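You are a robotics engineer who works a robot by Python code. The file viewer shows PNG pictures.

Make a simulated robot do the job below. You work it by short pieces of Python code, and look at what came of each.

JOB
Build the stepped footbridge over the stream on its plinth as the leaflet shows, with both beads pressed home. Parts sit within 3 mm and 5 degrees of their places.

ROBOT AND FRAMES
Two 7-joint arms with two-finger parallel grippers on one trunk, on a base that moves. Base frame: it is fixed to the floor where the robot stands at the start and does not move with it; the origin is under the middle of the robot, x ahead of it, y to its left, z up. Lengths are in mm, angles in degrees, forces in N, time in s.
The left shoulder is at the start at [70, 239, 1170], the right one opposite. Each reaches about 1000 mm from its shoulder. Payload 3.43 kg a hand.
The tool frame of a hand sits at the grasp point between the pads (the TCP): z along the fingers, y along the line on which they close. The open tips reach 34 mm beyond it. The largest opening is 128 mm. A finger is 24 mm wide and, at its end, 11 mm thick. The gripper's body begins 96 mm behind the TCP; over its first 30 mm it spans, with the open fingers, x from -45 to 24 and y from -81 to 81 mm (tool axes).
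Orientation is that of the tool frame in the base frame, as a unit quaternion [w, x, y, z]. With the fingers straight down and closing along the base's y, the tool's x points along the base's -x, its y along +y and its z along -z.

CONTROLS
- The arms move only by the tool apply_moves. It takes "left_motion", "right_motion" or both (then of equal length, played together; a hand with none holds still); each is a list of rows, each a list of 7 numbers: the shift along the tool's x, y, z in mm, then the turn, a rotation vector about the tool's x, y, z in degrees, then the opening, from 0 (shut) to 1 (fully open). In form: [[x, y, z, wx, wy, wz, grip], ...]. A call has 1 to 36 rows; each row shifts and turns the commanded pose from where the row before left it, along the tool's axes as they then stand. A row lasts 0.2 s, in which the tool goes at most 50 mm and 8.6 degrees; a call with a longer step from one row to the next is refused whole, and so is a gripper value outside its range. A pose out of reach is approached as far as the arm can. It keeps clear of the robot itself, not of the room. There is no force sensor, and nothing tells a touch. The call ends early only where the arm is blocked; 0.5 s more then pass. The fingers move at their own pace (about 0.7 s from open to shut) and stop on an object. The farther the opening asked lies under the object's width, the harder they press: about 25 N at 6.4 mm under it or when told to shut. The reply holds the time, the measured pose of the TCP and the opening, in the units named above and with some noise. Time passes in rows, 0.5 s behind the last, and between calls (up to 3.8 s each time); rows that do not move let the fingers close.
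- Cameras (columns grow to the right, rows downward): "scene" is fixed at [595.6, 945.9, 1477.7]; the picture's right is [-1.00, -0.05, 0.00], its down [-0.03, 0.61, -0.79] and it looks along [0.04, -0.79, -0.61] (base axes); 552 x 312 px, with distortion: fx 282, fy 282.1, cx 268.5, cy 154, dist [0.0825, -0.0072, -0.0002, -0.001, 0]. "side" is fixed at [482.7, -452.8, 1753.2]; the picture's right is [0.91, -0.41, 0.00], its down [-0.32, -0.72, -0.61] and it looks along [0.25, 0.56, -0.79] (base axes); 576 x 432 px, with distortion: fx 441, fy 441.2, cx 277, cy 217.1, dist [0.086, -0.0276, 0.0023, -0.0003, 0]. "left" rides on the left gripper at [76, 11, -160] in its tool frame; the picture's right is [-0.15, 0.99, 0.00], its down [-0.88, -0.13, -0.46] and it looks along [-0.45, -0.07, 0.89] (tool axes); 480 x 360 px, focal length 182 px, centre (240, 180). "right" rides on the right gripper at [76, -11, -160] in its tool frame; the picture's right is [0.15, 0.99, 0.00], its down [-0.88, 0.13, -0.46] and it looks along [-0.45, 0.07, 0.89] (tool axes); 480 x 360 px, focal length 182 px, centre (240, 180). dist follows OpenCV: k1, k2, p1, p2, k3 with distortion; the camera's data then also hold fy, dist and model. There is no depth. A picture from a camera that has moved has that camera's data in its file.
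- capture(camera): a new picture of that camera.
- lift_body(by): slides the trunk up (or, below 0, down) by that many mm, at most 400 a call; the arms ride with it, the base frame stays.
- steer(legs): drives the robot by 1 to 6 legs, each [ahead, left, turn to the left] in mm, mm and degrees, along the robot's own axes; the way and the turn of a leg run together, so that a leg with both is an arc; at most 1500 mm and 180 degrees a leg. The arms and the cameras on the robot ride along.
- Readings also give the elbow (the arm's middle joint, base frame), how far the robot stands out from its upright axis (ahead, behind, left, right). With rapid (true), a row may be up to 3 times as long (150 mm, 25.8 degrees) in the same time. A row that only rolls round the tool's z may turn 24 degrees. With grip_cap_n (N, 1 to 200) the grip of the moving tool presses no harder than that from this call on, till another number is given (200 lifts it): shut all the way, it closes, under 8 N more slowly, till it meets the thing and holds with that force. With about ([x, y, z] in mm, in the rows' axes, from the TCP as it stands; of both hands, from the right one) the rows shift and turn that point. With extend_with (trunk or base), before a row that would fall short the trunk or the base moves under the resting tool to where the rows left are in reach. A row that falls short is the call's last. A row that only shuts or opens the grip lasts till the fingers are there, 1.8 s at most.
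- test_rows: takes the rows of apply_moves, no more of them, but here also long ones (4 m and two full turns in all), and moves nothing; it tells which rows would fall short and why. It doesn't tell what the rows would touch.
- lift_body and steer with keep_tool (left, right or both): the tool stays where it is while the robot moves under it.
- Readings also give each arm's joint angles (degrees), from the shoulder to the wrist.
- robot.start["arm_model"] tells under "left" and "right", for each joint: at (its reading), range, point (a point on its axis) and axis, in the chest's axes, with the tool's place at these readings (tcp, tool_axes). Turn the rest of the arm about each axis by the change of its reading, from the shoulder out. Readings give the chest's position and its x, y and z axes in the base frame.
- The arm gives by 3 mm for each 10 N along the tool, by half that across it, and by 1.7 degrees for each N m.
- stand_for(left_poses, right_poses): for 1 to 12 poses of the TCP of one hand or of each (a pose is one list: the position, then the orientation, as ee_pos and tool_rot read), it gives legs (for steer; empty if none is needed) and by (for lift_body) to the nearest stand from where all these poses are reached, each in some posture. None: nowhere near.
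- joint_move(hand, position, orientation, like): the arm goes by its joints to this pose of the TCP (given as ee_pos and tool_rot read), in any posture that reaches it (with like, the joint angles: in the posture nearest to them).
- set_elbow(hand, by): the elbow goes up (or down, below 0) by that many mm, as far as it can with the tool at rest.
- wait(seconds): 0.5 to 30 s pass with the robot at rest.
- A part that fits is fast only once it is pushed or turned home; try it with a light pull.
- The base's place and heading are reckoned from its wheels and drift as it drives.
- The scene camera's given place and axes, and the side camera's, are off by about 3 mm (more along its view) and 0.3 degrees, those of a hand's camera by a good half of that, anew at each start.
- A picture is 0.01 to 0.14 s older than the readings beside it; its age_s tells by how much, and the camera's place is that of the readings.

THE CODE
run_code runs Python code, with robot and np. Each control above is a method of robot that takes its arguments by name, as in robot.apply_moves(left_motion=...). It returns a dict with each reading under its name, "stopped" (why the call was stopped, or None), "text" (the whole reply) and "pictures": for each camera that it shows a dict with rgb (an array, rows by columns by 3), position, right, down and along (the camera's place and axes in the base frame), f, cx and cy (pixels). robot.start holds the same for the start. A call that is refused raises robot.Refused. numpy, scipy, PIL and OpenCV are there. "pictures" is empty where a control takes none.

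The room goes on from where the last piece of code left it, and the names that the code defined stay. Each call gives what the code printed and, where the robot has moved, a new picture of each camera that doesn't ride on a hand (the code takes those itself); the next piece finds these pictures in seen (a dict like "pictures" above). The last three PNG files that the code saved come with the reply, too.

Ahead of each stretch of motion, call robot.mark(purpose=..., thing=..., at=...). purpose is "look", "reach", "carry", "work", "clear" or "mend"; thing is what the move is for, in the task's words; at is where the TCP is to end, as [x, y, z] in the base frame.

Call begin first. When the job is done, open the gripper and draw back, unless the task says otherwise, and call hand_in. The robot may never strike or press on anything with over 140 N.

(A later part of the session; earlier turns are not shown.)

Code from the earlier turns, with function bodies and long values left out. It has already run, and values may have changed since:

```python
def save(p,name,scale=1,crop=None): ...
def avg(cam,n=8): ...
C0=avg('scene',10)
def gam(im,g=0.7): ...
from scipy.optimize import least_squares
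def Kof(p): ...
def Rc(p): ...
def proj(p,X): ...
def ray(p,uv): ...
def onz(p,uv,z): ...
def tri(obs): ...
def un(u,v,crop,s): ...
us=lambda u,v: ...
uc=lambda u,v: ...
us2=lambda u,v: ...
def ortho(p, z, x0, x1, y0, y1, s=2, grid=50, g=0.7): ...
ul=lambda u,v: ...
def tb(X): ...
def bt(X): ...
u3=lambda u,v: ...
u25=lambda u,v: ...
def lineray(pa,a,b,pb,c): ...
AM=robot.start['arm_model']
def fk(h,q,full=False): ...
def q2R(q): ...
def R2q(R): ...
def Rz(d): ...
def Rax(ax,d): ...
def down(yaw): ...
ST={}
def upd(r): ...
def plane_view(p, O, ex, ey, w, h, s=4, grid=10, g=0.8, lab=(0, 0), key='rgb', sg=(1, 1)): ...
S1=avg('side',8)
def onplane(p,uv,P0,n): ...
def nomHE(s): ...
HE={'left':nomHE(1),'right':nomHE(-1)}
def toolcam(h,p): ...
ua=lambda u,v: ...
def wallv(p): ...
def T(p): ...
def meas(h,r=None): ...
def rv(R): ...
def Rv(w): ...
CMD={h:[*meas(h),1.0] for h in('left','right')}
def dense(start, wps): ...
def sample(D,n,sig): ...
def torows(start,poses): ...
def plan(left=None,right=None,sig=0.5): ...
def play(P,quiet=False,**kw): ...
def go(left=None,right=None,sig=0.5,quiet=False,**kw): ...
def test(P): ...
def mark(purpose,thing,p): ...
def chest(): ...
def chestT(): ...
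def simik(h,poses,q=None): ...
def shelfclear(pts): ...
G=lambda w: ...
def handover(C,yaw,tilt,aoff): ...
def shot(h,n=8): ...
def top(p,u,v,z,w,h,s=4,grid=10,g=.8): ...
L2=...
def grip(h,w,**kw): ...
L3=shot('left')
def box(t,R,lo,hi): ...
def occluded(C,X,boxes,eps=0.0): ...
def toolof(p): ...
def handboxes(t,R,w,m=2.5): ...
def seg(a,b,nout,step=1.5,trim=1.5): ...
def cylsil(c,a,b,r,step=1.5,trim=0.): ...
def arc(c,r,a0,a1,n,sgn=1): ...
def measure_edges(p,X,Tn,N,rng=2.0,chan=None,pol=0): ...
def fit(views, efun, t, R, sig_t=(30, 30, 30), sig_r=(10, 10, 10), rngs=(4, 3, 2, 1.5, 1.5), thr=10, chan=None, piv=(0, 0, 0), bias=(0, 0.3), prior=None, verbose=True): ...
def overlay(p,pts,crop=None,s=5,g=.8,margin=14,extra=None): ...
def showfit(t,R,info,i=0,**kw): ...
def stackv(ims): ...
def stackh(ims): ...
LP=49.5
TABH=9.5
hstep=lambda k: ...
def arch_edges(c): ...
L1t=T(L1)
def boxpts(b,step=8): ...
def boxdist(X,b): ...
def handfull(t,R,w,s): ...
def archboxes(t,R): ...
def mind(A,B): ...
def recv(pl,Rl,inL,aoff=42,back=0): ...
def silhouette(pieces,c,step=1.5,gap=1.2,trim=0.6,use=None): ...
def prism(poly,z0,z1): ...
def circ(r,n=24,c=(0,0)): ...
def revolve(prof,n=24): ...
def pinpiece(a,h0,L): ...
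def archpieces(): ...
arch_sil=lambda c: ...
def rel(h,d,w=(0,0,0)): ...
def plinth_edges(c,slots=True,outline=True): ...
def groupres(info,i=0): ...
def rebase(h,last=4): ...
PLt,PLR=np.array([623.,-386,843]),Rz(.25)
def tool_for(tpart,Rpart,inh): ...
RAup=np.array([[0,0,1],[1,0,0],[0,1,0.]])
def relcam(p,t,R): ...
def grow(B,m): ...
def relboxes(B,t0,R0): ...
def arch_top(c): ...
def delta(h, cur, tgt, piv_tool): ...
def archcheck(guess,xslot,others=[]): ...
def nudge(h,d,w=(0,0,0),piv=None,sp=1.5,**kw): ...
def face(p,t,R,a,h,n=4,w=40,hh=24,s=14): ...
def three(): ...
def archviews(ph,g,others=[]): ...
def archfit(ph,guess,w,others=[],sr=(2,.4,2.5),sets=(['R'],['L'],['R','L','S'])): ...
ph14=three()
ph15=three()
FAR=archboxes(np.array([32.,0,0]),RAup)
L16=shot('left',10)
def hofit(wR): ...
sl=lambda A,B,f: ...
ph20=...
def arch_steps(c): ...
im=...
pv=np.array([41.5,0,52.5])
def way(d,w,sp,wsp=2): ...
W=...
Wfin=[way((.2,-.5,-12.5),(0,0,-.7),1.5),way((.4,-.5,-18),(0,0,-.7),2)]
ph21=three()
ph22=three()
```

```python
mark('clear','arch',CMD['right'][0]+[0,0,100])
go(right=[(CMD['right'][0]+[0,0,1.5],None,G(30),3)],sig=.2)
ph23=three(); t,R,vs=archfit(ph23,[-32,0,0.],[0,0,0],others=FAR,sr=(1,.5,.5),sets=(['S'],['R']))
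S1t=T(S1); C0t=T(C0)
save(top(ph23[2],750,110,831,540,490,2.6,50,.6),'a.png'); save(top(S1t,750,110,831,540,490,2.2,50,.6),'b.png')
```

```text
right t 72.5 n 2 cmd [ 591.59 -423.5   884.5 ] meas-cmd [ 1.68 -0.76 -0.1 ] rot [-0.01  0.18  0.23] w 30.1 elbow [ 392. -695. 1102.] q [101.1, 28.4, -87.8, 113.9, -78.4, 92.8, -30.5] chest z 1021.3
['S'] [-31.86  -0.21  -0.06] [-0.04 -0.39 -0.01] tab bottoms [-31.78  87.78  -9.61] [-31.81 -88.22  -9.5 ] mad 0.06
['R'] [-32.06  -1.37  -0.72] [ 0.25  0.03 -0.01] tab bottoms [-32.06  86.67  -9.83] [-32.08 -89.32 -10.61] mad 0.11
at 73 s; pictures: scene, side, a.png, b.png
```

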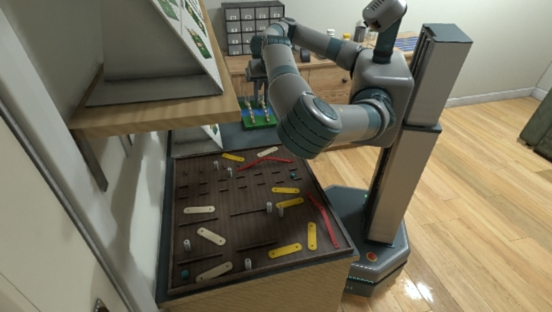

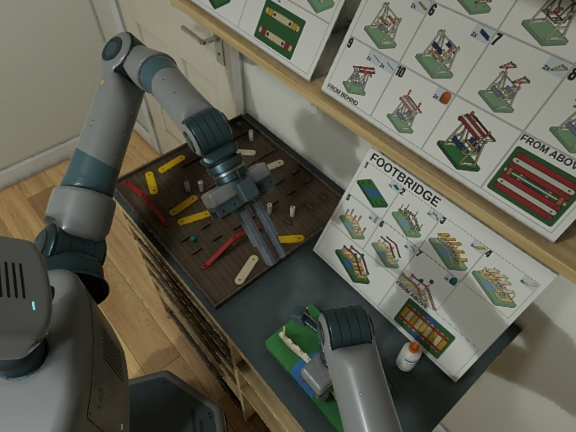

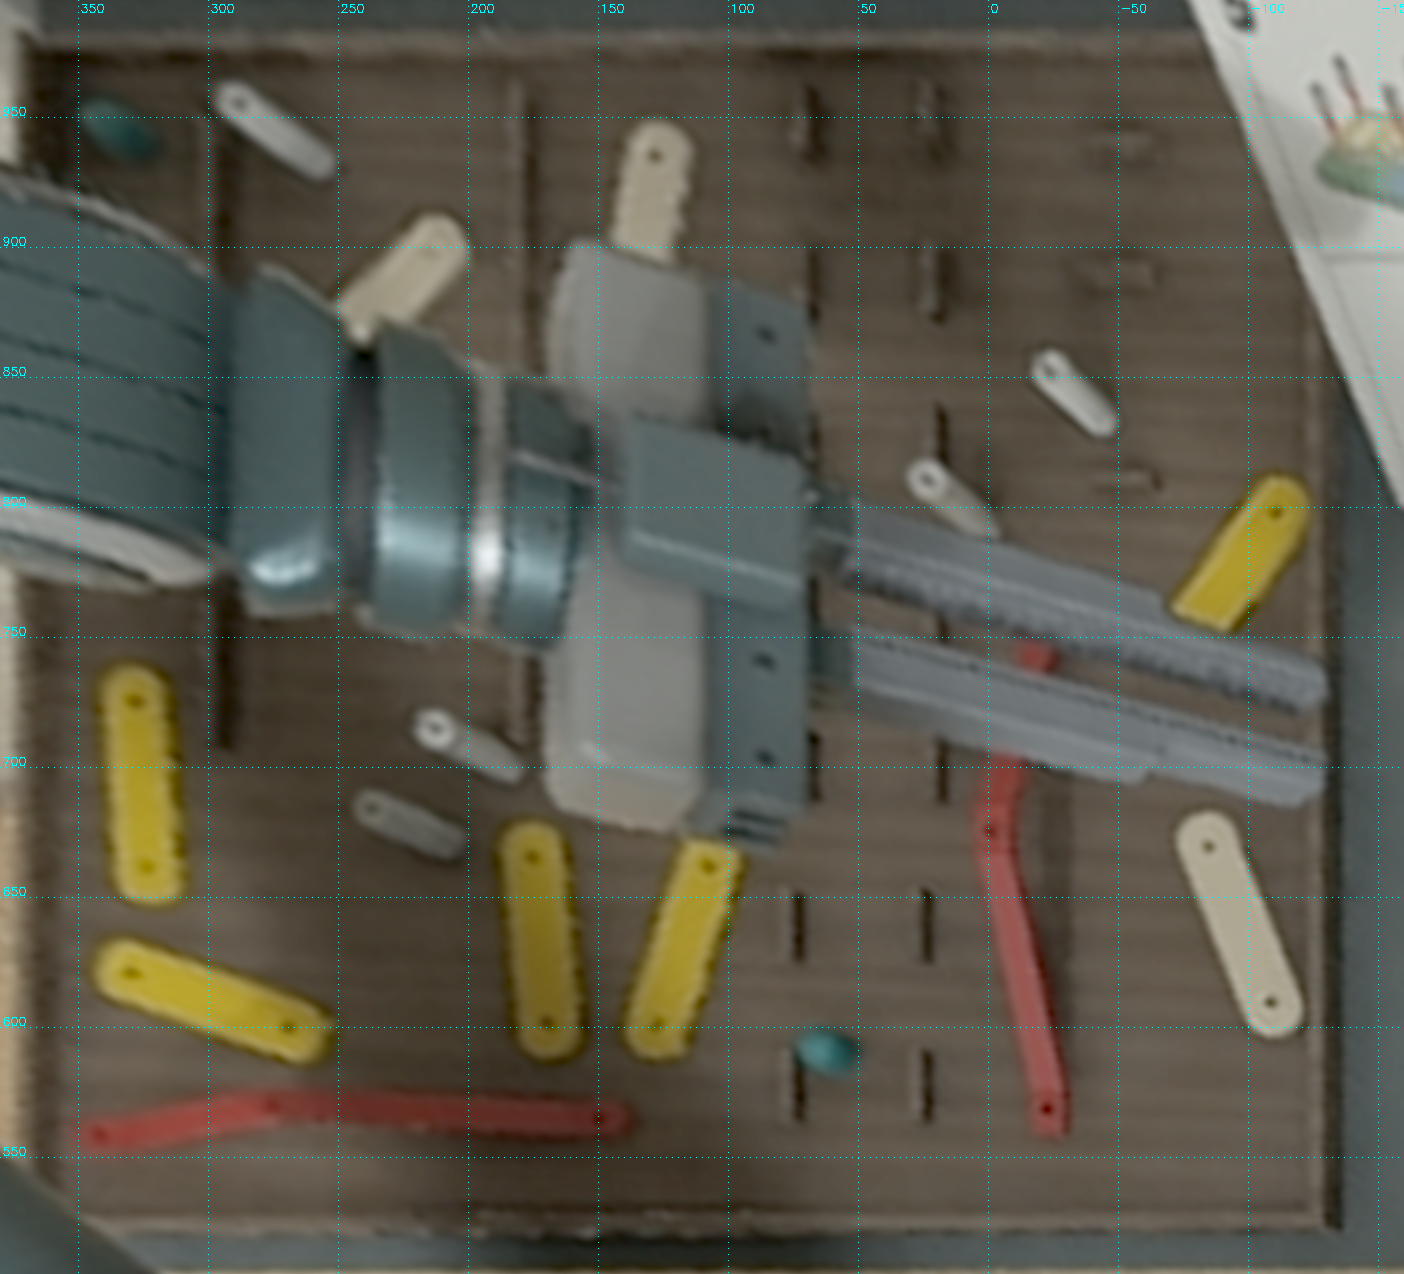

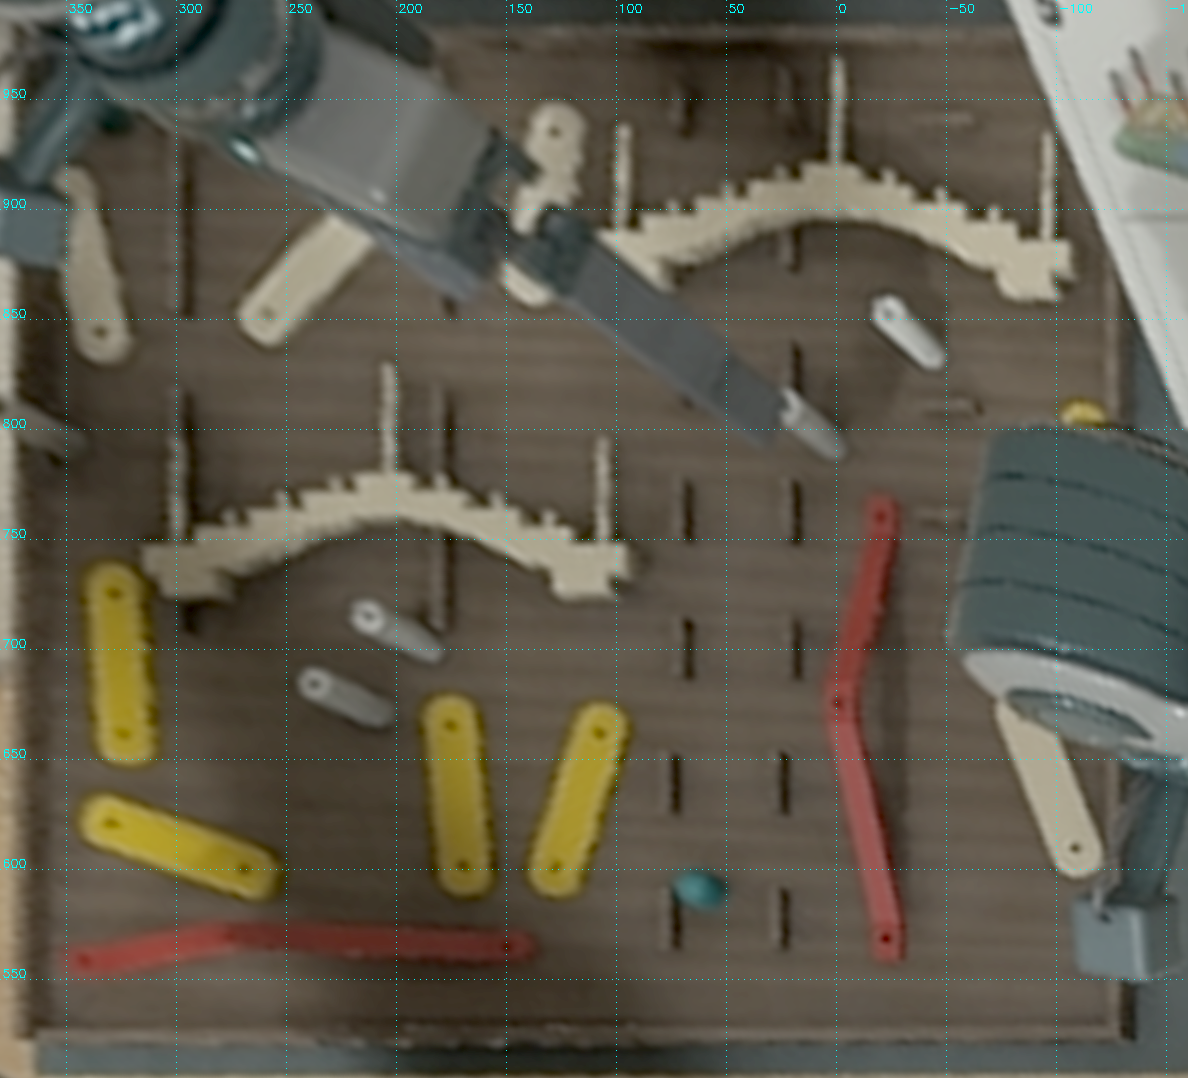

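```python
KD=dict(L=87.,W=23.,T=4.,D=4.8)
def plankpiece():
    r=KD['W']/2;c=KD['L']/2-r; t=np.radians(np.linspace(-90,90,17))
    return prism(np.r_[np.c_[c+r*np.cos(t),r*np.sin(t)],np.c_[-c-r*np.cos(t),-r*np.sin(t)]],-KD['T'],0)
def plank_top(c,holes=True):
    r=KD['W']/2;k=KD['L']/2-r
    E=np.r_[seg((-k,r,0),(k,r,0),(0,1,0),1.2,0),seg((-k,-r,0),(k,-r,0),(0,-1,0),1.2,0),arc((k,0,0),r,-90,90,30),arc((-k,0,0),r,90,270,30)]
    vis=((c-E[:,:3])*E[:,6:9]).sum(1)/c[2]*KD['T']
    E=E[vis<0.25]
    if holes: E=np.r_[E,arc((32,0,0),KD['D']/2,0,360,12,-1),arc((-32,0,0),KD['D']/2,0,360,12,-1)]
    return E
def plankpose(a,b,z=830.5):
    a=np.array(a,float);b=np.array(b,float); return np.r_[(a+b)/2,z],Rz(np.degrees(np.arctan2(*(b-a)[::-1])))
PK={'Y1':plankpose((661,324),(725.5,328)),'Y2':plankpose((600,269),(621,330)),'Y3':plankpose((601,170),(665.5,175.5)),'Y4':plankpose((601,127.5),(661.5,107.5)),'Y5':plankpose((746,-74),(798.5,-110.5)),
'C1':plankpose((853,259),(900,215)),'C2':plankpose((871.5,140),(936,128)),'C3':plankpose((844,335),(907,346)),'C4':plankpose((609.5,-108.5),(669.5,-85))}
ims=[]
for nm,p,k in(('L2',L2,'C2'),('L3',L3,'C2'),('L1',L1t,'C4'),('L16',L16,'Y5')):
    t0,R0=PK[k]; t0=t0+[-3,-1,0]
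    t,R,info=fit([(p,handboxes(*toolof(p),p['w']))],plank_top,t0,R0,sig_t=(5,5,1),sig_r=(.2,.2,3),chan=(.7,.7,.1),rngs=(5,3,2,1.5,1.2))
    X=info['M'][0][1];e=info['raw'][0]; hole=np.hypot(np.abs(X[:,0])-32,X[:,1])<4; end=(np.abs(X[:,0])>39)
    print(nm,k,t,'hole',e[hole].mean().round(2),'end',e[end].mean().round(2),'side',e[~hole&(np.abs(X[:,0])<32)].mean().round(2))
    ims.append(plane_view(p,t,R[:,0],R[:,1],100,34,12,4,.8))
save(stackv(ims),'a.png')
```

```text
fit n 90 mad 0.082 bias -0.04 dx [-0.83  3.07  0.22 -0.    0.    0.08] sd [0.23 0.58 0.86 0.2  0.2  0.28]
L2 C2 [900.5  136.17 830.72] hole -0.13 end -0.12 side 0.03
fit n 89 mad 0.078 bias -0.08 dx [-1.05  4.88  0.26 -0.    0.   -0.04] sd [0.24 0.63 0.82 0.2  0.2  0.28]
L3 C2 [900.61 137.99 830.76] hole -0.17 end -0.16 side 0.03
fit n 106 mad 0.090 bias 0.11 dx [1.42 5.66 0.15 0.   0.05 0.32] sd [0.69 0.51 0.89 0.2  0.19 0.34]
L1 C4 [635.76 -91.96 830.65] hole -0.19 end -0.18 side 0.04
fit n 102 mad 0.154 bias 0.16 dx [-0.76  4.43  0.01  0.01 -0.06 -0.54] sd [0.95 0.89 0.87 0.2  0.19 0.35]
L16 Y5 [771.15 -89.18 830.51] hole -0.06 end -0.35 side 0.05
at 73 s; pictures: a.png
```

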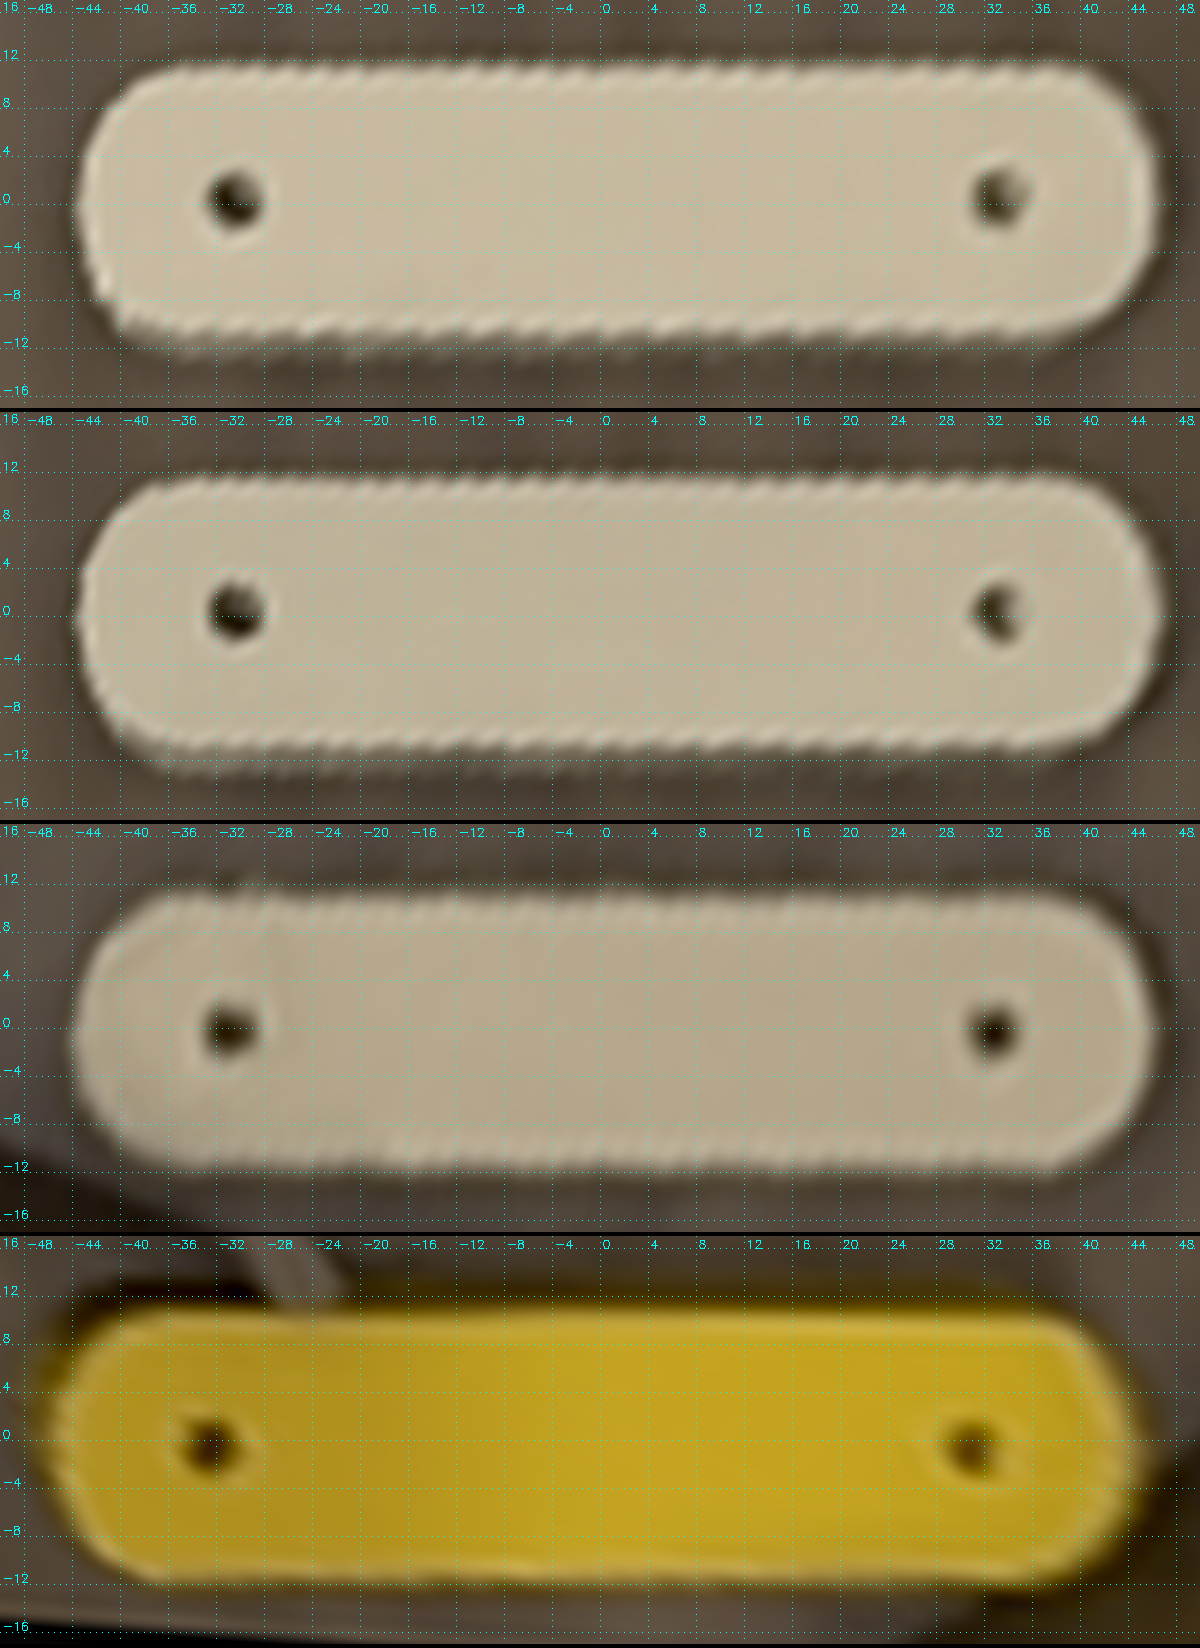

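```python
KD.update(L=90.,W=22.,T=3.6,D=4.7)
def plank_top(c,holes=True,slack=0.25):
    r=KD['W']/2;k=KD['L']/2-r
    E=np.r_[seg((-k,r,0),(k,r,0),(0,1,0),1.2,0),seg((-k,-r,0),(k,-r,0),(0,-1,0),1.2,0),arc((k,0,0),r,-90,90,36),arc((-k,0,0),r,90,270,36)]
    if holes: E=np.r_[E,arc((32,0,0),KD['D']/2,0,360,20,-1),arc((-32,0,0),KD['D']/2,0,360,20,-1)]
    vis=((c-E[:,:3])*E[:,6:9]).sum(1)/c[2]*KD['T']
    return E[vis<slack]
OFF=np.array([-3.4,3.7,0])
NEAR=archboxes(np.array([-32.,0,0]),RAup)
PLt=np.array([623.,-383,843])
W_=lambda B:[(PLt+PLR@t,PLR@R,lo,hi) for t,R,lo,hi in B]
PLB=[box((0,0,0),np.eye(3),(-70,-118,-16),(70,118,0))]
az,el=np.radians(50),np.radians(24)
zt=np.array([np.cos(el)*np.cos(az),np.cos(el)*np.sin(az),-np.sin(el)]); xt=np.array([np.sin(el)*np.cos(az),np.sin(el)*np.sin(az),np.cos(el)])
Rpark=np.array([xt,np.cross(zt,xt),zt]).T
camp=np.array([623-305*np.cos(az),-383-305*np.sin(az),1012]); ppark=camp-Rpark@HE['right'][0]; print(ppark,ppark+34*zt,ppark-236*zt)
t0,R0=PK['Y3']; yaw=rv(R0)[2]; ph=np.r_[(t0+OFF)[:2],877]
P=plan(left=[((630,0,985),sl(CMD['left'][1],down(yaw),.55),None),(ph+[0,-8,35],down(yaw),G(34)),(ph,None,None,18)],
       right=[(CMD['right'][0]+[0,0,100],None,None,30),((520,-490,965),sl(CMD['right'][1],Rpark,.5),G(10)),(ppark,Rpark,G(10))])
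print([round(mind(handfull(b,Rb,g*128,-1),W_(FAR+NEAR+PLB)+[box((0,0,0),np.eye(3),(505,-600,700),(1000,380,829))])) for (b,Rb,g) in P['right']])
print([round(mind(handfull(a,Ra,30,1),handfull(b,Rb,28,-1))) for (a,Ra,_),(b,Rb,_) in zip(P['left'],P['right'])])
o=simik('right',P['right']); print(o[-1][0],o[-1][1].round()); o=simik('left',P['left']); print(o[-1][0],o[-1][1][3]); print(test(P))
print('work clearance',[round(mind(handfull(np.array([623,-479,888.]),down(y),w,1),handfull(ppark,Rpark,10,-1))) for y,w in((0,34),(-90,104),(90,104))])
```

```text
[ 509.51 -535.36  877.68] [ 529.48 -511.57  863.85] [ 370.93 -700.52  973.67]
[10, 10, 17, 29, 32, 37, 46, 40, 41, 47, 53, 50, 46, 45, 39, 32, 26, 24]
[88, 108, 142, 180, 206, 240, 281, 327, 376, 428, 479, 506, 531, 556, 578, 590, 597, 599]
[ 66.7   77.69 -71.76 125.79 -48.62  36.2  -54.46] [[ 156. -303. 1022.]
 [ 123. -372. 1021.]
 [  90. -495. 1011.]
 [  46. -792.  982.]
 [ 158. -784.  977.]
 [ 371. -701.  974.]
 [ 403. -662.  951.]]
[ -32.33   77.57   60.9   140.45  105.45 -115.68   75.64] [501.46 448.9  959.28]
every row is in reach
work clearance [67, 31, 31]
at 73 s; pictures: scene, side
```

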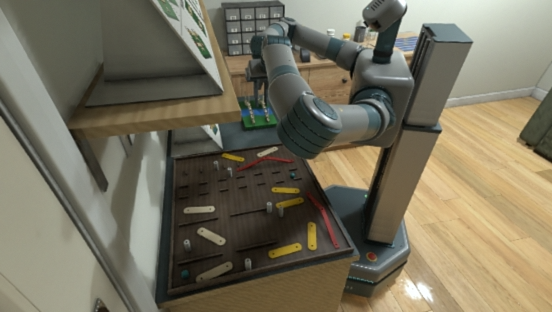

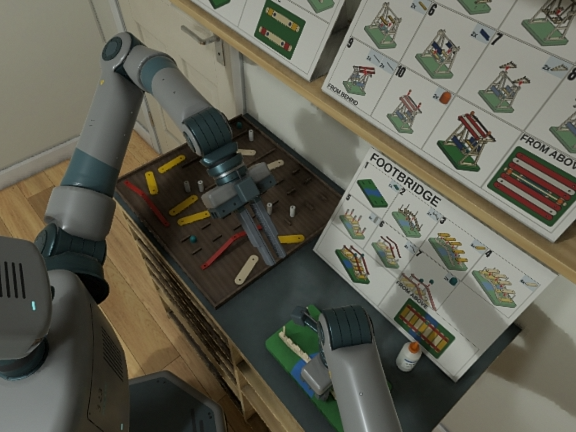

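```python
def simseq(h,seq,dz,q=None,start=None):
    c0=ST['chest position']; ST['chest position']=[c0[0],c0[1],c0[2]+dz]
    st=start or [CMD[h][0]+[0,0,dz],CMD[h][1],0]; q=q if q is not None else ST[h+'_joint angles']
    try:
        for nm,p,R in seq:
            D=dense(st,[(p,R,None)]); o=simik(h,sample(D,int(D[0][-1])+3,.3),q); q=o[-1][0]; st=[np.array(p,float),R,0]
            print('  ',nm,q.round(),'elbow',o[-1][1][3].round(),'shelf',round(min(shelfclear(x[1]) for x in o)))
    finally: ST['chest position']=c0
seq=[('Y3',(630,176,862),down(5)),('hi',(623,-383,985),down(0)),('k-4',(623,-479,890),down(0)),('Y2',(607,303,862),down(71)),('k0',(623,-383,985),down(0)),('C2',(900,137,862),down(-100)),('k1',(623,-383,985),down(-90)),('b2',(587,58,870),down(0)),('rail',(562,245,890),down(0)),('sl1',(935,262,880),down(0))]
for dz in(0,90,160): print(dz); simseq('left',seq,dz)
```

```text
0
   Y3 [ -37.   77.   62.  141.  103. -113.   75.] elbow [494. 452. 958.] shelf 87
   hi [-53. 170.  72.  96. 126. -78. 102.] elbow [ 665.  -51. 1272.] shelf 40
   k-4 [-63. 182.  68.  83. 121. -73. 101.] elbow [ 658. -153. 1207.] shelf 60
   Y2 [ -10.   55.   66.  133.   95. -151.  119.] elbow [474. 401. 803.] shelf 37
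   k0 [-47. 172.  64.  96. 133. -72.  97.] elbow [ 638.  -55. 1303.] shelf 81
   C2 [-56. 109.  57.  93. 100. -89. -55.] elbow [ 638.  351. 1098.] shelf 15
   k1 [-54. 169.  73.  96. 125. -79.  13.] elbow [ 670.  -51. 1265.] shelf 15
   b2 [-19. 106.  32. 151. 108. -83.  93.] elbow [ 575.  394. 1139.] shelf 50
   rail [  -3.   60.   63.  144.  125. -148.   80.] elbow [507. 402. 832.] shelf 183
   sl1 [  53.   64.  -13.   77.   60. -126.   18.] elbow [659. 324. 931.] shelf 93
90
   Y3 [ -48.   73.   54.  143.   87. -102.   70.] elbow [ 461.  461. 1031.] shelf 76
   hi [-60. 170.  69. 102. 117. -71. 107.] elbow [ 692.  -65. 1314.] shelf 11
   k-4 [-71. 183.  66.  85. 113. -68. 105.] elbow [ 677. -165. 1240.] shelf 33
   Y2 [ -32.   49.   65.  134.   79. -130.  105.] elbow [372. 421. 885.] shelf 7
   k0 [-53. 173.  59. 102. 126. -63. 102.] elbow [ 659.  -76. 1358.] shelf 61
   C2 [-59. 110.  47.  94.  99. -75. -55.] elbow [ 646.  346. 1178.] shelf -12
   k1 [-59. 170.  67. 102. 119. -69.  16.] elbow [ 685.  -67. 1324.] shelf -12
   b2 [-28. 112.  14. 154.  85. -66.  99.] elbow [ 603.  365. 1246.] shelf 34
   rail [ 28. 133. -62. 147.  93. -46.  49.] elbow [ 377.  408. 1357.] shelf 137
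   sl1 [-44. 109.  25.  79. 108. -74.  23.] elbow [ 624.  363. 1201.] shelf 37
160
   Y3 [-57.  73.  46. 141.  75. -90.  69.] elbow [ 454.  464. 1108.] shelf 76
   hi [-66. 170.  67. 104. 110. -67. 111.] elbow [ 708.  -79. 1341.] shelf -9
   k-4 [-77. 183.  64.  85. 107. -65. 107.] elbow [ 686. -175. 1260.] shelf 17
   Y2 [ -49.   49.   59.  133.   72. -109.  103.] elbow [ 317.  448. 1000.] shelf -16
   k0 [-61. 173.  60. 104. 116. -60. 108.] elbow [ 687.  -89. 1376.] shelf 21
   C2 [-66. 111.  44.  93.  98. -66. -55.] elbow [ 660.  334. 1232.] shelf -28
   k1 [-65. 171.  65. 104. 111. -65.  20.] elbow [ 703.  -81. 1351.] shelf -28
   b2 [-49. 111.  20. 152.  68. -64. 105.] elbow [ 636.  352. 1266.] shelf 5
   rail [ -48.   49.   60.  146.   78. -114.   46.] elbow [323. 446. 998.] shelf 107
   sl1 [-52. 111.  22.  78. 111. -63.  22.] elbow [ 641.  348. 1259.] shelf -1
at 73 s; pictures: none, as the robot has not moved
```

```python
def bestik(h,p,R,c,A,seeds=None):
    rg=np.array(AM[h]['range']); best=None
    P_=A.T@(np.asarray(p,float)-c); Q=A.T@R
    for q0 in seeds or [[-40,120,60,110,110,-85,50],[0,120,20,110,110,-70,50],[-50,135,90,100,110,-100,80],[60,100,-60,110,100,-60,50]]:
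        def f(q):
            x,Rr,pts,_=fk(h,q,True); pw=pts@A.T+c
            m=np.minimum(q-rg[:,0],rg[:,1]-q)[:6]
            return np.r_[x-P_,5*rv(Rr@Q.T),.05*np.maximum(25-m,0)**1.5*.3,.03*max(25-shelfclear(pw),0),.03*max(975-pw[3][2],0)]
        s=least_squares(f,np.array(q0,float),max_nfev=25); 
        if best is None or s.cost<best.cost: best=s
    q=best.x; pw=fk(h,q,True)[2]@A.T+c; m=np.minimum(q-rg[:,0],rg[:,1]-q)[:6]
    return q,m.min(),int(m.argmin())+1,pw,np.linalg.norm(best.fun[:3])
c0,A0=chestT()
poses=[('k0hi',(623,-383,985),0),('k-4hi',(623,-479,960),0),('k-4',(623,-479,888),0),('slFR',(655,-479,915),0),('Y3',(630,176,862),5),('Y2',(607,303,862),71),('b2',(587,58,870),0),('rail',(562,245,890),0),('sl1',(935,262,880),0),('b1',(940,335,866),0)]
for nm,dv,dyaw,dz in(('now',0,0,0),('up80',0,0,80),('turn-15',0,-15,40),('right100',-100,0,40),('right60 turn-12',-60,-12,40)):
    print(nm); out=[]
    for k,p,y in poses:
        q,m,j,pw,e=bestik('left',p,down(y),c0+[0,dv,dz],Rz(dyaw)@A0,[[-40,120,60,110,110,-85,50]]); out.append('%s m%d j%d ez%d sh%d e%.0f'%(k,m,j,pw[3][2],shelfclear(pw),e))
    print('   '+' | '.join(out))
for p in((623,-383,985),(623,-479,888)):
    print(test(plan(left=[((623,-300,1000),down(0),None),(p,None,None)])))
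```

```text
now
   k0hi m-20 j2 ez1234 sh37 e0 | k-4hi m-33 j2 ez1201 sh69 e0 | k-4 m-33 j2 ez1168 sh77 e0 | slFR m-32 j2 ez1175 sh70 e0 | Y3 m2 j4 ez978 sh179 e0 | Y2 m0 j6 ez949 sh196 e0 | b2 m-7 j4 ez1090 sh180 e0 | rail m-2 j6 ez957 sh216 e0 | sl1 m33 j2 ez1157 sh60 e0 | b1 m20 j6 ez1074 sh109 e0
up80
   k0hi m-21 j2 ez1283 sh20 e0 | k-4hi m-33 j2 ez1244 sh44 e0 | k-4 m-33 j2 ez1207 sh48 e0 | slFR m-32 j2 ez1217 sh42 e0 | Y3 m1 j4 ez1025 sh179 e0 | Y2 m4 j6 ez982 sh196 e0 | b2 m-9 j4 ez1166 sh148 e0 | rail m-2 j4 ez994 sh216 e0 | sl1 m26 j1 ez1208 sh31 e0 | b1 m22 j6 ez1091 sh108 e0
turn-15
   k0hi m-5 j2 ez1295 sh-2 e0 | k-4hi m-15 j2 ez1252 sh4 e0 | k-4 m-15 j2 ez1209 sh8 e0 | slFR m-13 j2 ez1217 sh1 e0 | Y3 m0 j4 ez959 sh179 e0 | Y2 m-4 j1 ez956 sh196 e0 | b2 m-15 j4 ez990 sh206 e0 | rail m-4 j1 ez963 sh216 e0 | sl1 m6 j6 ez1015 sh96 e0 | b1 m7 j6 ez1008 sh110 e0
right100
   k0hi m-8 j2 ez1277 sh20 e0 | k-4hi m-20 j2 ez1249 sh22 e0 | k-4 m-21 j2 ez1215 sh22 e0 | slFR m-19 j2 ez1224 sh18 e0 | Y3 m3 j6 ez971 sh179 e0 | Y2 m0 j6 ez962 sh196 e0 | b2 m-5 j4 ez1004 sh206 e0 | rail m-2 j6 ez968 sh216 e0 | sl1 m35 j1 ez1170 sh56 e0 | b1 m18 j6 ez1068 sh109 e0
right60 turn-12
   k0hi m-2 j2 ez1301 sh1 e0 | k-4hi m-12 j2 ez1268 sh1 e0 | k-4 m-11 j2 ez1213 sh0 e0 | slFR m-10 j2 ez1219 sh-7 e0 | Y3 m0 j1 ez959 sh179 e0 | Y2 m-4 j1 ez957 sh196 e0 | b2 m-11 j4 ez971 sh206 e0 | rail m-5 j1 ez964 sh216 e0 | sl1 m8 j6 ez1025 sh96 e0 | b1 m10 j6 ez1023 sh110 e0
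left hand would fall short: row 11, 12, 13, 14, 15, 16, 17, 18 (row 11: joint 2 at its end (1 is at the shoulder); short by 7.0 mm and 6.0 degrees; the last pose is in reach with the trunk moved by -200.0 mm; with extend_with the robot looks for a place from which the rows are in reach)
left hand would fall short: row 11, 12, 13, 14, 15, 16, 17, 18, 19, 20, 21 (row 11: joint 2 at its end (1 is at the shoulder); short by 8.0 mm and 6.0 degrees; the last pose is in reach with the trunk moved by 350.0 mm; with extend_with the robot looks for a place from which the rows are in reach)
at 73 s; pictures: scene, side
```

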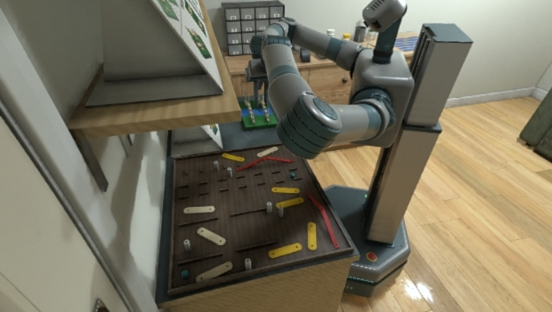

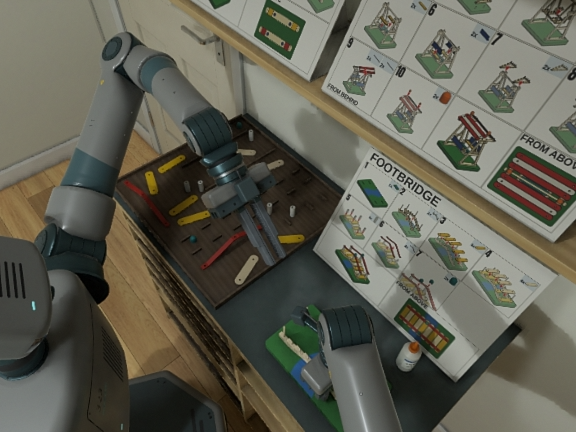

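```python
rng_=np.random.default_rng(0)
for k,p,y in poses[:1]+poses[4:5]:
    seen_=[]
    for i in range(14):
        q0=[rng_.uniform(40,150),rng_.uniform(-10,60),rng_.uniform(-140,140),100,rng_.uniform(-150,150),rng_.choice([-90,90]),0]
        q,m,j,pw,e=bestik('left',p,down(y),c0,A0,[q0]); q[6]=(q[6]+180)%360-180
        if e<1 and not any(np.abs(q-s).max()<15 for s in seen_): seen_.append(q); print(k,q.round(),'m',round(m),'j',j,'elbow',pw[3].round(),'sh',round(shelfclear(pw)))
```

```text
k0hi [ 157.  -19. -158.   96. -171.  -56.   49.] m -11 j 3 elbow [ 432. -155. 1382.] sh 124
k0hi [ 146.   -1. -135.   96.  154.  -60.   80.] m 10 j 5 elbow [ 554.  -84. 1362.] sh 123
k0hi [116.  13. -93.  96. 116. -90. 109.] m 25 j 6 elbow [ 704.  -55. 1207.] sh 36
k0hi [  65.  -40.    1.   96.  129.  159. -166.] m -44 j 6 elbow [ 494. -325.  914.] sh 123
k0hi [  71.  -56.   25.   96.  -81. -140.   -3.] m -33 j 2 elbow [ 399. -363.  968.] sh 123
k0hi [ -61. -110.  -83.   96.   78.  109.  178.] m -87 j 2 elbow [ 305. -362. 1105.] sh 124
k0hi [100.  10. -71.  96. -77. 109. -65.] m 6 j 6 elbow [ 730.  -83. 1106.] sh 77
k0hi [ 160.  -51.  164.   96. -125.  -79.   11.] m -28 j 2 elbow [ 301. -292. 1268.] sh 123
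k0hi [116.  13. -93.  96. -64.  90. -71.] m 25 j 6 elbow [ 704.  -55. 1207.] sh 36
k0hi [  67.  -26.  -15.   96. -163. -195. -109.] m -80 j 6 elbow [ 577. -275.  904.] sh 124
Y3 [ 95.  -8.  78. 141.  77.  94.  77.] m 3 j 4 elbow [ 705. -152. 1067.] sh 141
Y3 [141.  -2. 116. 141.  63.  40.  97.] m 3 j 4 elbow [ 592.  -49. 1347.] sh 107
Y3 [ -51.   78.   73.  141.  -77.  110. -106.] m 3 j 4 elbow [486. 458. 979.] sh 180
Y3 [ 214.  144. -145.  141.  154.  190.  137.] m -75 j 6 elbow [640. 209. 761.] sh 180
Y3 [  76.   -1.   62.  141. -103. -118. -109.] m -3 j 6 elbow [ 720. -105.  931.] sh 179
Y3 [ 64. 105. -53. 141. 103. -92.  70.] m 3 j 4 elbow [ 458.  466. 1077.] sh 180
Y3 [171.  21. 138. 141. 153. -20.  11.] m -1 j 1 elbow [ 488.  177. 1405.] sh 153
Y3 [  59.  106.  -49.  141.  -77.   90. -111.] m 3 j 4 elbow [ 455.  465. 1090.] sh 180
Y3 [ 35.  35.  36. 141. 162. 190. 145.] m -75 j 6 elbow [644. 200. 761.] sh 180
Y3 [  37.   33.   36.  141.   -0. -189.  -17.] m -74 j 6 elbow [650. 184. 760.] sh 180
at 73 s; pictures: none, as the robot has not moved
```

```python
for nm,du,dz in(('now',0,0),('up80',0,80),('back50',-50,0),('back50 up60',-50,60)):
    print(nm); out=[]
    for k,p,y in poses:
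        q,m,j,pw,e=bestik('left',p,down(y),c0+[du,0,dz],A0,[[100,40,-80,110,110,-85,80],[64,105,-53,141,103,-92,70]]); out.append('%s m%d j%d ez%d sh%d e%.0f'%(k,m,j,pw[3][2],shelfclear(pw),e))
    print('   '+' | '.join(out))
qs=np.array([80,105,-66,141,108,-88,70.])
for dz in(0,80):
    print(dz); simseq('left',seq,dz,q=qs,start=[np.array([630,176,900.]),down(5),0])
```

```text
now
   k0hi m24 j6 ez1206 sh35 e0 | k-4hi m23 j2 ez1180 sh70 e0 | k-4 m23 j2 ez1115 sh106 e0 | slFR m24 j2 ez1140 sh82 e0 | Y3 m2 j4 ez1088 sh179 e0 | Y2 m11 j4 ez1087 sh196 e0 | b2 m-7 j4 ez1091 sh180 e0 | rail m0 j4 ez1107 sh216 e0 | sl1 m20 j6 ez1087 sh95 e0 | b1 m33 j2 ez1160 sh64 e0
up80
   k0hi m21 j6 ez1190 sh23 e0 | k-4hi m23 j2 ez1188 sh50 e0 | k-4 m24 j2 ez1122 sh95 e0 | slFR m24 j2 ez1147 sh73 e0 | Y3 m1 j4 ez1095 sh179 e0 | Y2 m9 j4 ez1097 sh196 e0 | b2 m-9 j4 ez1135 sh160 e0 | rail m-2 j4 ez1121 sh216 e0 | sl1 m24 j6 ez1114 sh88 e0 | b1 m24 j6 ez1101 sh103 e0
back50
   k0hi m24 j6 ez1206 sh72 e0 | k-4hi m23 j2 ez1180 sh98 e0 | k-4 m24 j2 ez1116 sh127 e0 | slFR m24 j2 ez1140 sh104 e0 | Y3 m10 j4 ez1090 sh179 e0 | Y2 m17 j4 ez1091 sh196 e0 | b2 m0 j4 ez1088 sh206 e0 | rail m6 j4 ez1115 sh216 e0 | sl1 m23 j6 ez1100 sh93 e0 | b1 m21 j1 ez1169 sh55 e0
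back50 up60
   k0hi m24 j6 ez1211 sh56 e0 | k-4hi m24 j2 ez1187 sh85 e0 | k-4 m24 j6 ez1120 sh123 e0 | slFR m24 j6 ez1145 sh97 e0 | Y3 m9 j4 ez1094 sh179 e0 | Y2 m16 j4 ez1095 sh196 e0 | b2 m-1 j4 ez1123 sh191 e0 | rail m4 j4 ez1120 sh216 e0 | sl1 m24 j6 ez1113 sh89 e0 | b1 m15 j1 ez1199 sh38 e0
0
   Y3 [ 78. 103. -64. 141. 103. -97.  71.] elbow [ 464.  467. 1050.] shelf 159
   hi [  98.   10.  -69.   96.  101. -111.  116.] elbow [ 731.  -89. 1093.] shelf 84
   k-4 [  92.   -0.  -76.   83.   90. -104.  110.] elbow [ 702. -161. 1043.] shelf 89
   Y2 [ 81. 122. -71. 133. 101. -95. 109.] elbow [ 325.  486. 1064.] shelf 150
   k0 [  95.    8.  -64.   96.   98. -116.  117.] elbow [ 730.  -99. 1071.] shelf 94
   C2 [  70.   70.  -51.   93.   84. -110.  -54.] elbow [655. 341. 985.] shelf 56
   k1 [  93.    7.  -61.   96.   96. -119.   27.] elbow [ 729. -107. 1057.] shelf 56
   b2 [  76.   79.  -52.  151.  110. -104.  100.] elbow [ 616.  382. 1015.] shelf 101
   rail [ 77. 122. -60. 144. 109. -96.  51.] elbow [ 326.  484. 1082.] shelf 207
   sl1 [  76.   76.  -55.   77.   81. -110.   25.] elbow [ 632.  367. 1008.] shelf 93
80
   Y3 [ 72. 104. -77. 143.  90. -84.  71.] elbow [ 462.  467. 1131.] shelf 159
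   hi [  92.   12.  -74.  101.   96. -105.  117.] elbow [ 740.  -79. 1128.] shelf 63
   k-4 [ 86.   1. -81.  85.  85. -99. 110.] elbow [ 706. -155. 1079.] shelf 68
   Y2 [ 72. 122. -83. 134.  91. -78. 110.] elbow [ 329.  483. 1167.] shelf 131
   k0 [  90.   11.  -71.  101.   94. -109.  117.] elbow [ 738.  -85. 1111.] shelf 74
   C2 [ 71.  73. -65.  94.  85. -96. -54.] elbow [ 643.  354. 1065.] shelf 56
   k1 [  89.   10.  -70.  101.   93. -110.   27.] elbow [ 738.  -87. 1105.] shelf 56
   b2 [ 68.  82. -65. 154.  91. -94.  98.] elbow [ 600.  395. 1081.] shelf 79
   rail [ 68. 124. -74. 147.  95. -79.  50.] elbow [ 326.  479. 1190.] shelf 189
   sl1 [ 69.  78. -61.  79.  84. -97.  26.] elbow [ 620.  378. 1075.] shelf 92
at 73 s; pictures: none, as the robot has not moved
```

```python
def resync():
    for h in('left','right'): CMD[h][:2]=meas(h)
mark('clear','arch',ppark)
r=upd(robot.lift_body(by=70)); print(r['stopped'],meas('right')[0],meas('left')[0])
if meas('right')[0][2]>950:
    r=upd(robot.steer(legs=[[-58,-29,0]])); print(r['stopped'],r['robot x, y, heading'],meas('right')[0],meas('left')[0],chestT()[0])
    resync()
    P=plan(right=[((505,-480,950),sl(CMD['right'][1],Rpark,.45),G(10)),(ppark,Rpark,G(10))])
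    d=[round(mind(handfull(b,Rb,g*128,-1),W_(FAR+NEAR+PLB)+[box((0,0,0),np.eye(3),(505,-600,700),(1000,380,829))])) for (b,Rb,g) in P['right']]; tx=test(P); print(d,tx)
    if min(d)>15 and 'every row' in tx:
        play(P); RP0=shot('right',16); save(gam(RP0['rgb'],.8),'a.png',3,(0,0,480,240))
c0,A0=chestT()
qs=np.array(ST['left_joint angles'])
for pj in((630,150,960),(630,60,975)):
    q,m,j,pw,e=bestik('left',pj,down(5),c0,A0,[[80,100,-66,135,108,-88,70.]]); print(pj,q.round(),m,pw[3])
    for f in np.linspace(0,1,9):
        x,Rr_,pts,_=fk('left',qs+(q-qs)*f,True); pts=pts@A0.T+c0; print('   ',(A0@x+c0).round(),(A0@Rr_)[:,2].round(2),pts[3].round(),round(shelfclear(pts)))
```

```text
None [ 591.6  -423.57  953.9 ] [ 628.65 -198.52 1129.  ]
None [132.0, -92.4, -9.7] [ 527.33 -422.8   954.4 ] [ 562.71 -197.78 1128.6 ] [ 104.12 -125.99 1090.4 ]
[45, 53, 55, 57, 60, 63, 58, 53, 45, 36, 31, 25, 24] every row is in reach
right t 79.7 n 13 cmd [ 509.51 -535.36  877.68] meas-cmd [-0.32 -0.07 -0.48] rot [0.29 0.01 0.26] w 10.7 elbow [  43. -791. 1000.] q [59.3, 67.4, -70.4, 116.2, -53.4, 35.0, -57.8] chest z 1089.3
(630, 150, 960) [  43.   93.  -25.  130.  104. -102.   71.] 13.00873304059293 [ 467.9   436.14 1118.64]
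    [ 558. -199. 1131.] [ 0.   -0.71 -0.71] [ 580.  302. 1253.] 141
    [ 597. -144. 1113.] [ 0.12 -0.6  -0.79] [ 549.  333. 1261.] 159
    [ 626.  -85. 1097.] [ 0.21 -0.49 -0.85] [ 519.  362. 1258.] 165
    [ 643.  -25. 1080.] [ 0.25 -0.38 -0.89] [ 494.  388. 1245.] 157
    [ 651.   29. 1059.] [ 0.24 -0.29 -0.93] [ 474.  409. 1224.] 148
    [ 651.   74. 1035.] [ 0.21 -0.21 -0.96] [ 461.  425. 1199.] 140
    [ 645.  109. 1009.] [ 0.15 -0.14 -0.98] [ 456.  435. 1171.] 133
    [638. 134. 983.] [ 0.08 -0.07 -0.99] [ 458.  438. 1143.] 127
    [630. 150. 960.] [ 0.  0. -1.] [ 468.  436. 1119.] 124
(630, 60, 975) [ 140.   76. -124.  131.  108.  -94.   84.] 12.553076073786485 [ 533.54  382.44 1178.38]
    [ 558. -199. 1131.] [ 0.   -0.71 -0.71] [ 580.  302. 1253.] 141
    [ 611. -115. 1121.] [ 0.19 -0.6  -0.78] [ 517.  359. 1266.] 175
    [ 640.  -32. 1105.] [ 0.27 -0.52 -0.81] [ 466.  406. 1242.] 167
    [ 647.   24. 1073.] [ 0.26 -0.49 -0.83] [ 440.  437. 1194.] 157
    [ 643.   44. 1035.] [ 0.19 -0.49 -0.85] [ 442.  446. 1143.] 146
    [ 635.   38. 1000.] [ 0.09 -0.47 -0.88] [ 467.  437. 1109.] 136
    [628.  26. 977.] [ 0.01 -0.38 -0.92] [ 502.  417. 1104.] 128
    [626.  29. 968.] [-0.03 -0.22 -0.98] [ 529.  396. 1130.] 122
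    [630.  60. 975.] [-0. -0. -1.] [ 534.  382. 1178.] 119
at 80 s; pictures: scene, side, a.png
```

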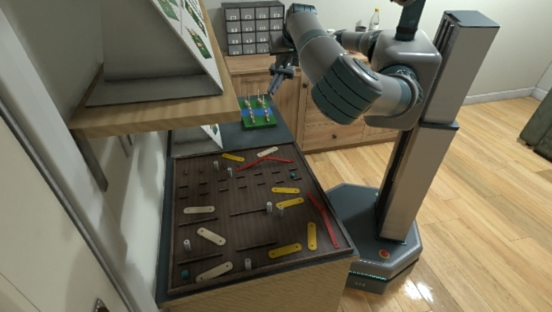

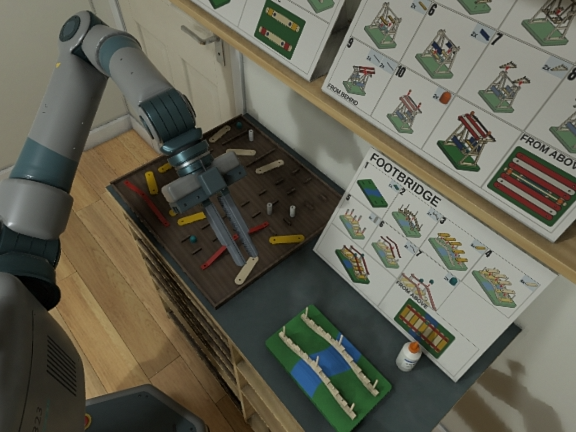

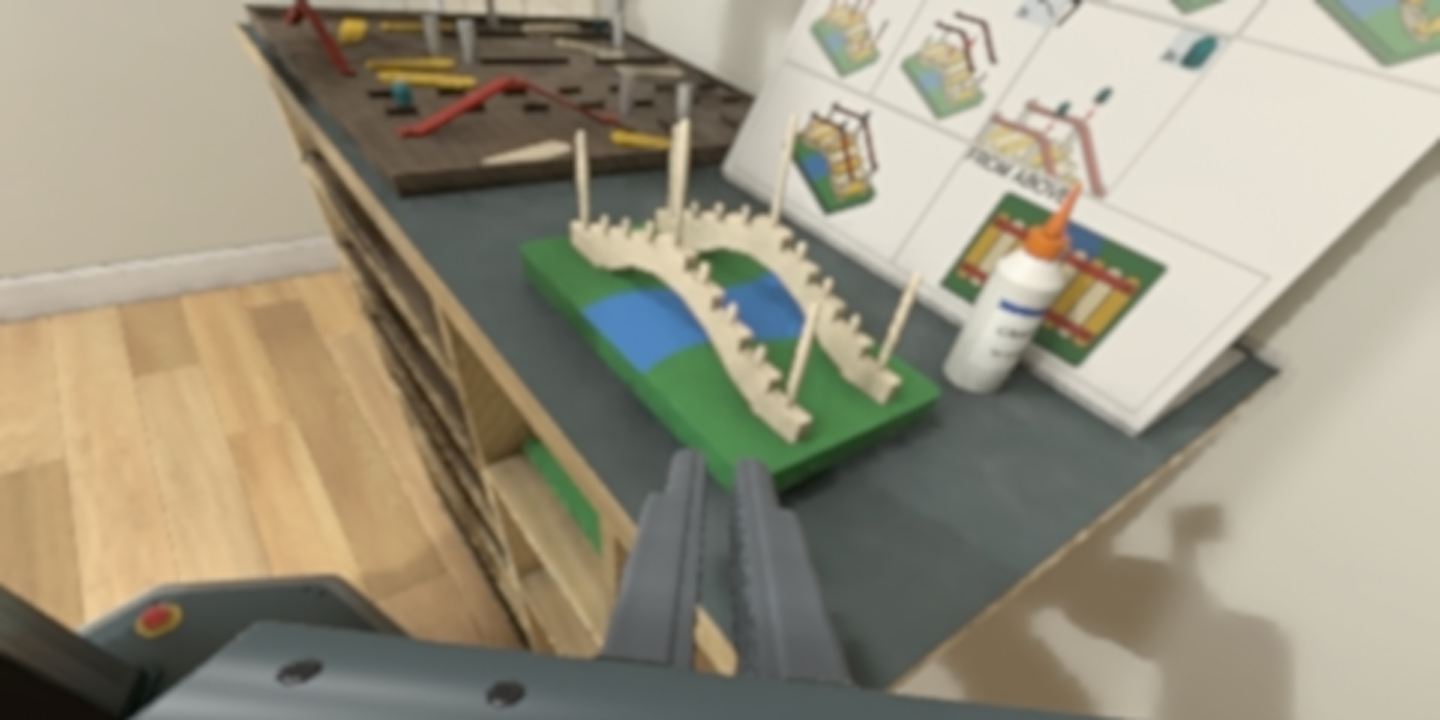

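```python
def ikfix(h,p,R,q0,j,val):
    c,A=chestT(); P_=A.T@(np.asarray(p,float)-c); Q=A.T@R
    def f(q): x,Rr,_,_=fk(h,q,True); return np.r_[x-P_,5*rv(Rr@Q.T),q[j]-val]
    return least_squares(f,np.array(q0,float)).x
pj=np.array([630,170,955.]); Rj=down(yaw)
for v1 in(75,90):
    q=ikfix('left',pj,Rj,[80,95,-66,130,104,-98,70],0,v1); print(q.round(1))
    for f in np.linspace(0,1,7):
        x,Rr_,pts,_=fk('left',qs+(q-qs)*f,True); pts=pts@A0.T+c0; print('   ',(A0@x+c0).round(),(A0@Rr_)[:,2].round(2),pts[3].round())
    simseq('left',seq,0,q=q,start=[pj,Rj,0])
```

```text
[  75.    94.9  -57.4  129.6  102.5 -102.6   67.4]
    [ 558. -199. 1131.] [ 0.   -0.71 -0.71] [ 580.  302. 1253.]
    [ 614. -113. 1111.] [ 0.19 -0.54 -0.82] [ 526.  349. 1270.]
    [ 647.  -19. 1093.] [ 0.29 -0.38 -0.88] [ 477.  392. 1259.]
    [ 656.   63. 1065.] [ 0.29 -0.26 -0.92] [ 443.  425. 1227.]
    [ 650.  121. 1026.] [ 0.21 -0.17 -0.96] [ 427.  445. 1183.]
    [639. 154. 986.] [ 0.11 -0.1  -0.99] [ 432.  451. 1141.]
    [630. 170. 955.] [ 0. -0. -1.] [ 451.  445. 1110.]
   Y3 [ 67.  98. -68. 132.  92. -87.  65.] elbow [ 435.  452. 1113.] shelf 130
   hi [  90.   13.  -70.   92.   91. -110.  106.] elbow [ 676.  -70. 1105.] shelf 102
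   k-4 [  85.    2.  -76.   76.   82. -102.   99.] elbow [ 642. -148. 1061.] shelf 106
   Y2 [ 65. 115. -74. 125.  95. -79. 108.] elbow [ 324.  477. 1162.] shelf 163
   k0 [  88.   12.  -67.   92.   89. -113.  106.] elbow [ 675.  -76. 1090.] shelf 108
   C2 [ 74.  65. -64.  78.  81. -99. -64.] elbow [ 613.  308. 1048.] shelf 56
   k1 [  89.   12.  -67.   92.   89. -112.   16.] elbow [ 675.  -74. 1093.] shelf 56
   b2 [ 65.  80. -59. 142.  92. -97.  87.] elbow [ 538.  390. 1064.] shelf 108
   rail [ 64. 116. -67. 137.  97. -81.  49.] elbow [ 320.  476. 1173.] shelf 207
   sl1 [  73.   67.  -56.   59.   75. -102.   15.] elbow [ 607.  316. 1053.] shelf 93
[  90.    94.3  -71.4  129.6  102.2 -104.2   67.8]
    [ 558. -199. 1131.] [ 0.   -0.71 -0.71] [ 580.  302. 1253.]
    [ 617. -107. 1114.] [ 0.21 -0.54 -0.82] [ 519.  353. 1273.]
    [ 649.   -6. 1096.] [ 0.31 -0.37 -0.88] [ 466.  399. 1259.]
    [ 655.   79. 1066.] [ 0.3  -0.26 -0.92] [ 430.  433. 1220.]
    [ 647.  132. 1024.] [ 0.21 -0.18 -0.96] [ 418.  452. 1171.]
    [637. 158. 983.] [ 0.1  -0.11 -0.99] [ 429.  454. 1127.]
    [630. 170. 955.] [ 0. -0. -1.] [ 454.  444. 1101.]
   Y3 [ 82.  97. -82. 132.  91. -90.  65.] elbow [ 436.  453. 1099.] shelf 130
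   hi [  97.   15.  -79.   92.   97. -102.  105.] elbow [ 676.  -57. 1147.] shelf 81
   k-4 [ 90.   3. -85.  76.  89. -95.  99.] elbow [ 646. -143. 1096.] shelf 85
   Y2 [ 83. 113. -85. 125.  92. -88. 109.] elbow [ 321.  483. 1110.] shelf 133
   k0 [  96.   14.  -78.   92.   96. -103.  105.] elbow [ 677.  -59. 1139.] shelf 84
   C2 [ 82.  67. -77.  78.  86. -95. -63.] elbow [ 612.  312. 1071.] shelf 56
   k1 [  95.   14.  -76.   92.   95. -105.   15.] elbow [ 677.  -61. 1134.] shelf 56
   b2 [ 82.  81. -78. 142.  93. -93.  87.] elbow [ 537.  392. 1084.] shelf 88
   rail [ 82. 113. -78. 137.  96. -91.  50.] elbow [ 322.  483. 1116.] shelf 207
   sl1 [ 85.  68. -76.  59.  84. -96.  16.] elbow [ 604.  323. 1081.] shelf 93
at 80 s; pictures: none, as the robot has not moved
```

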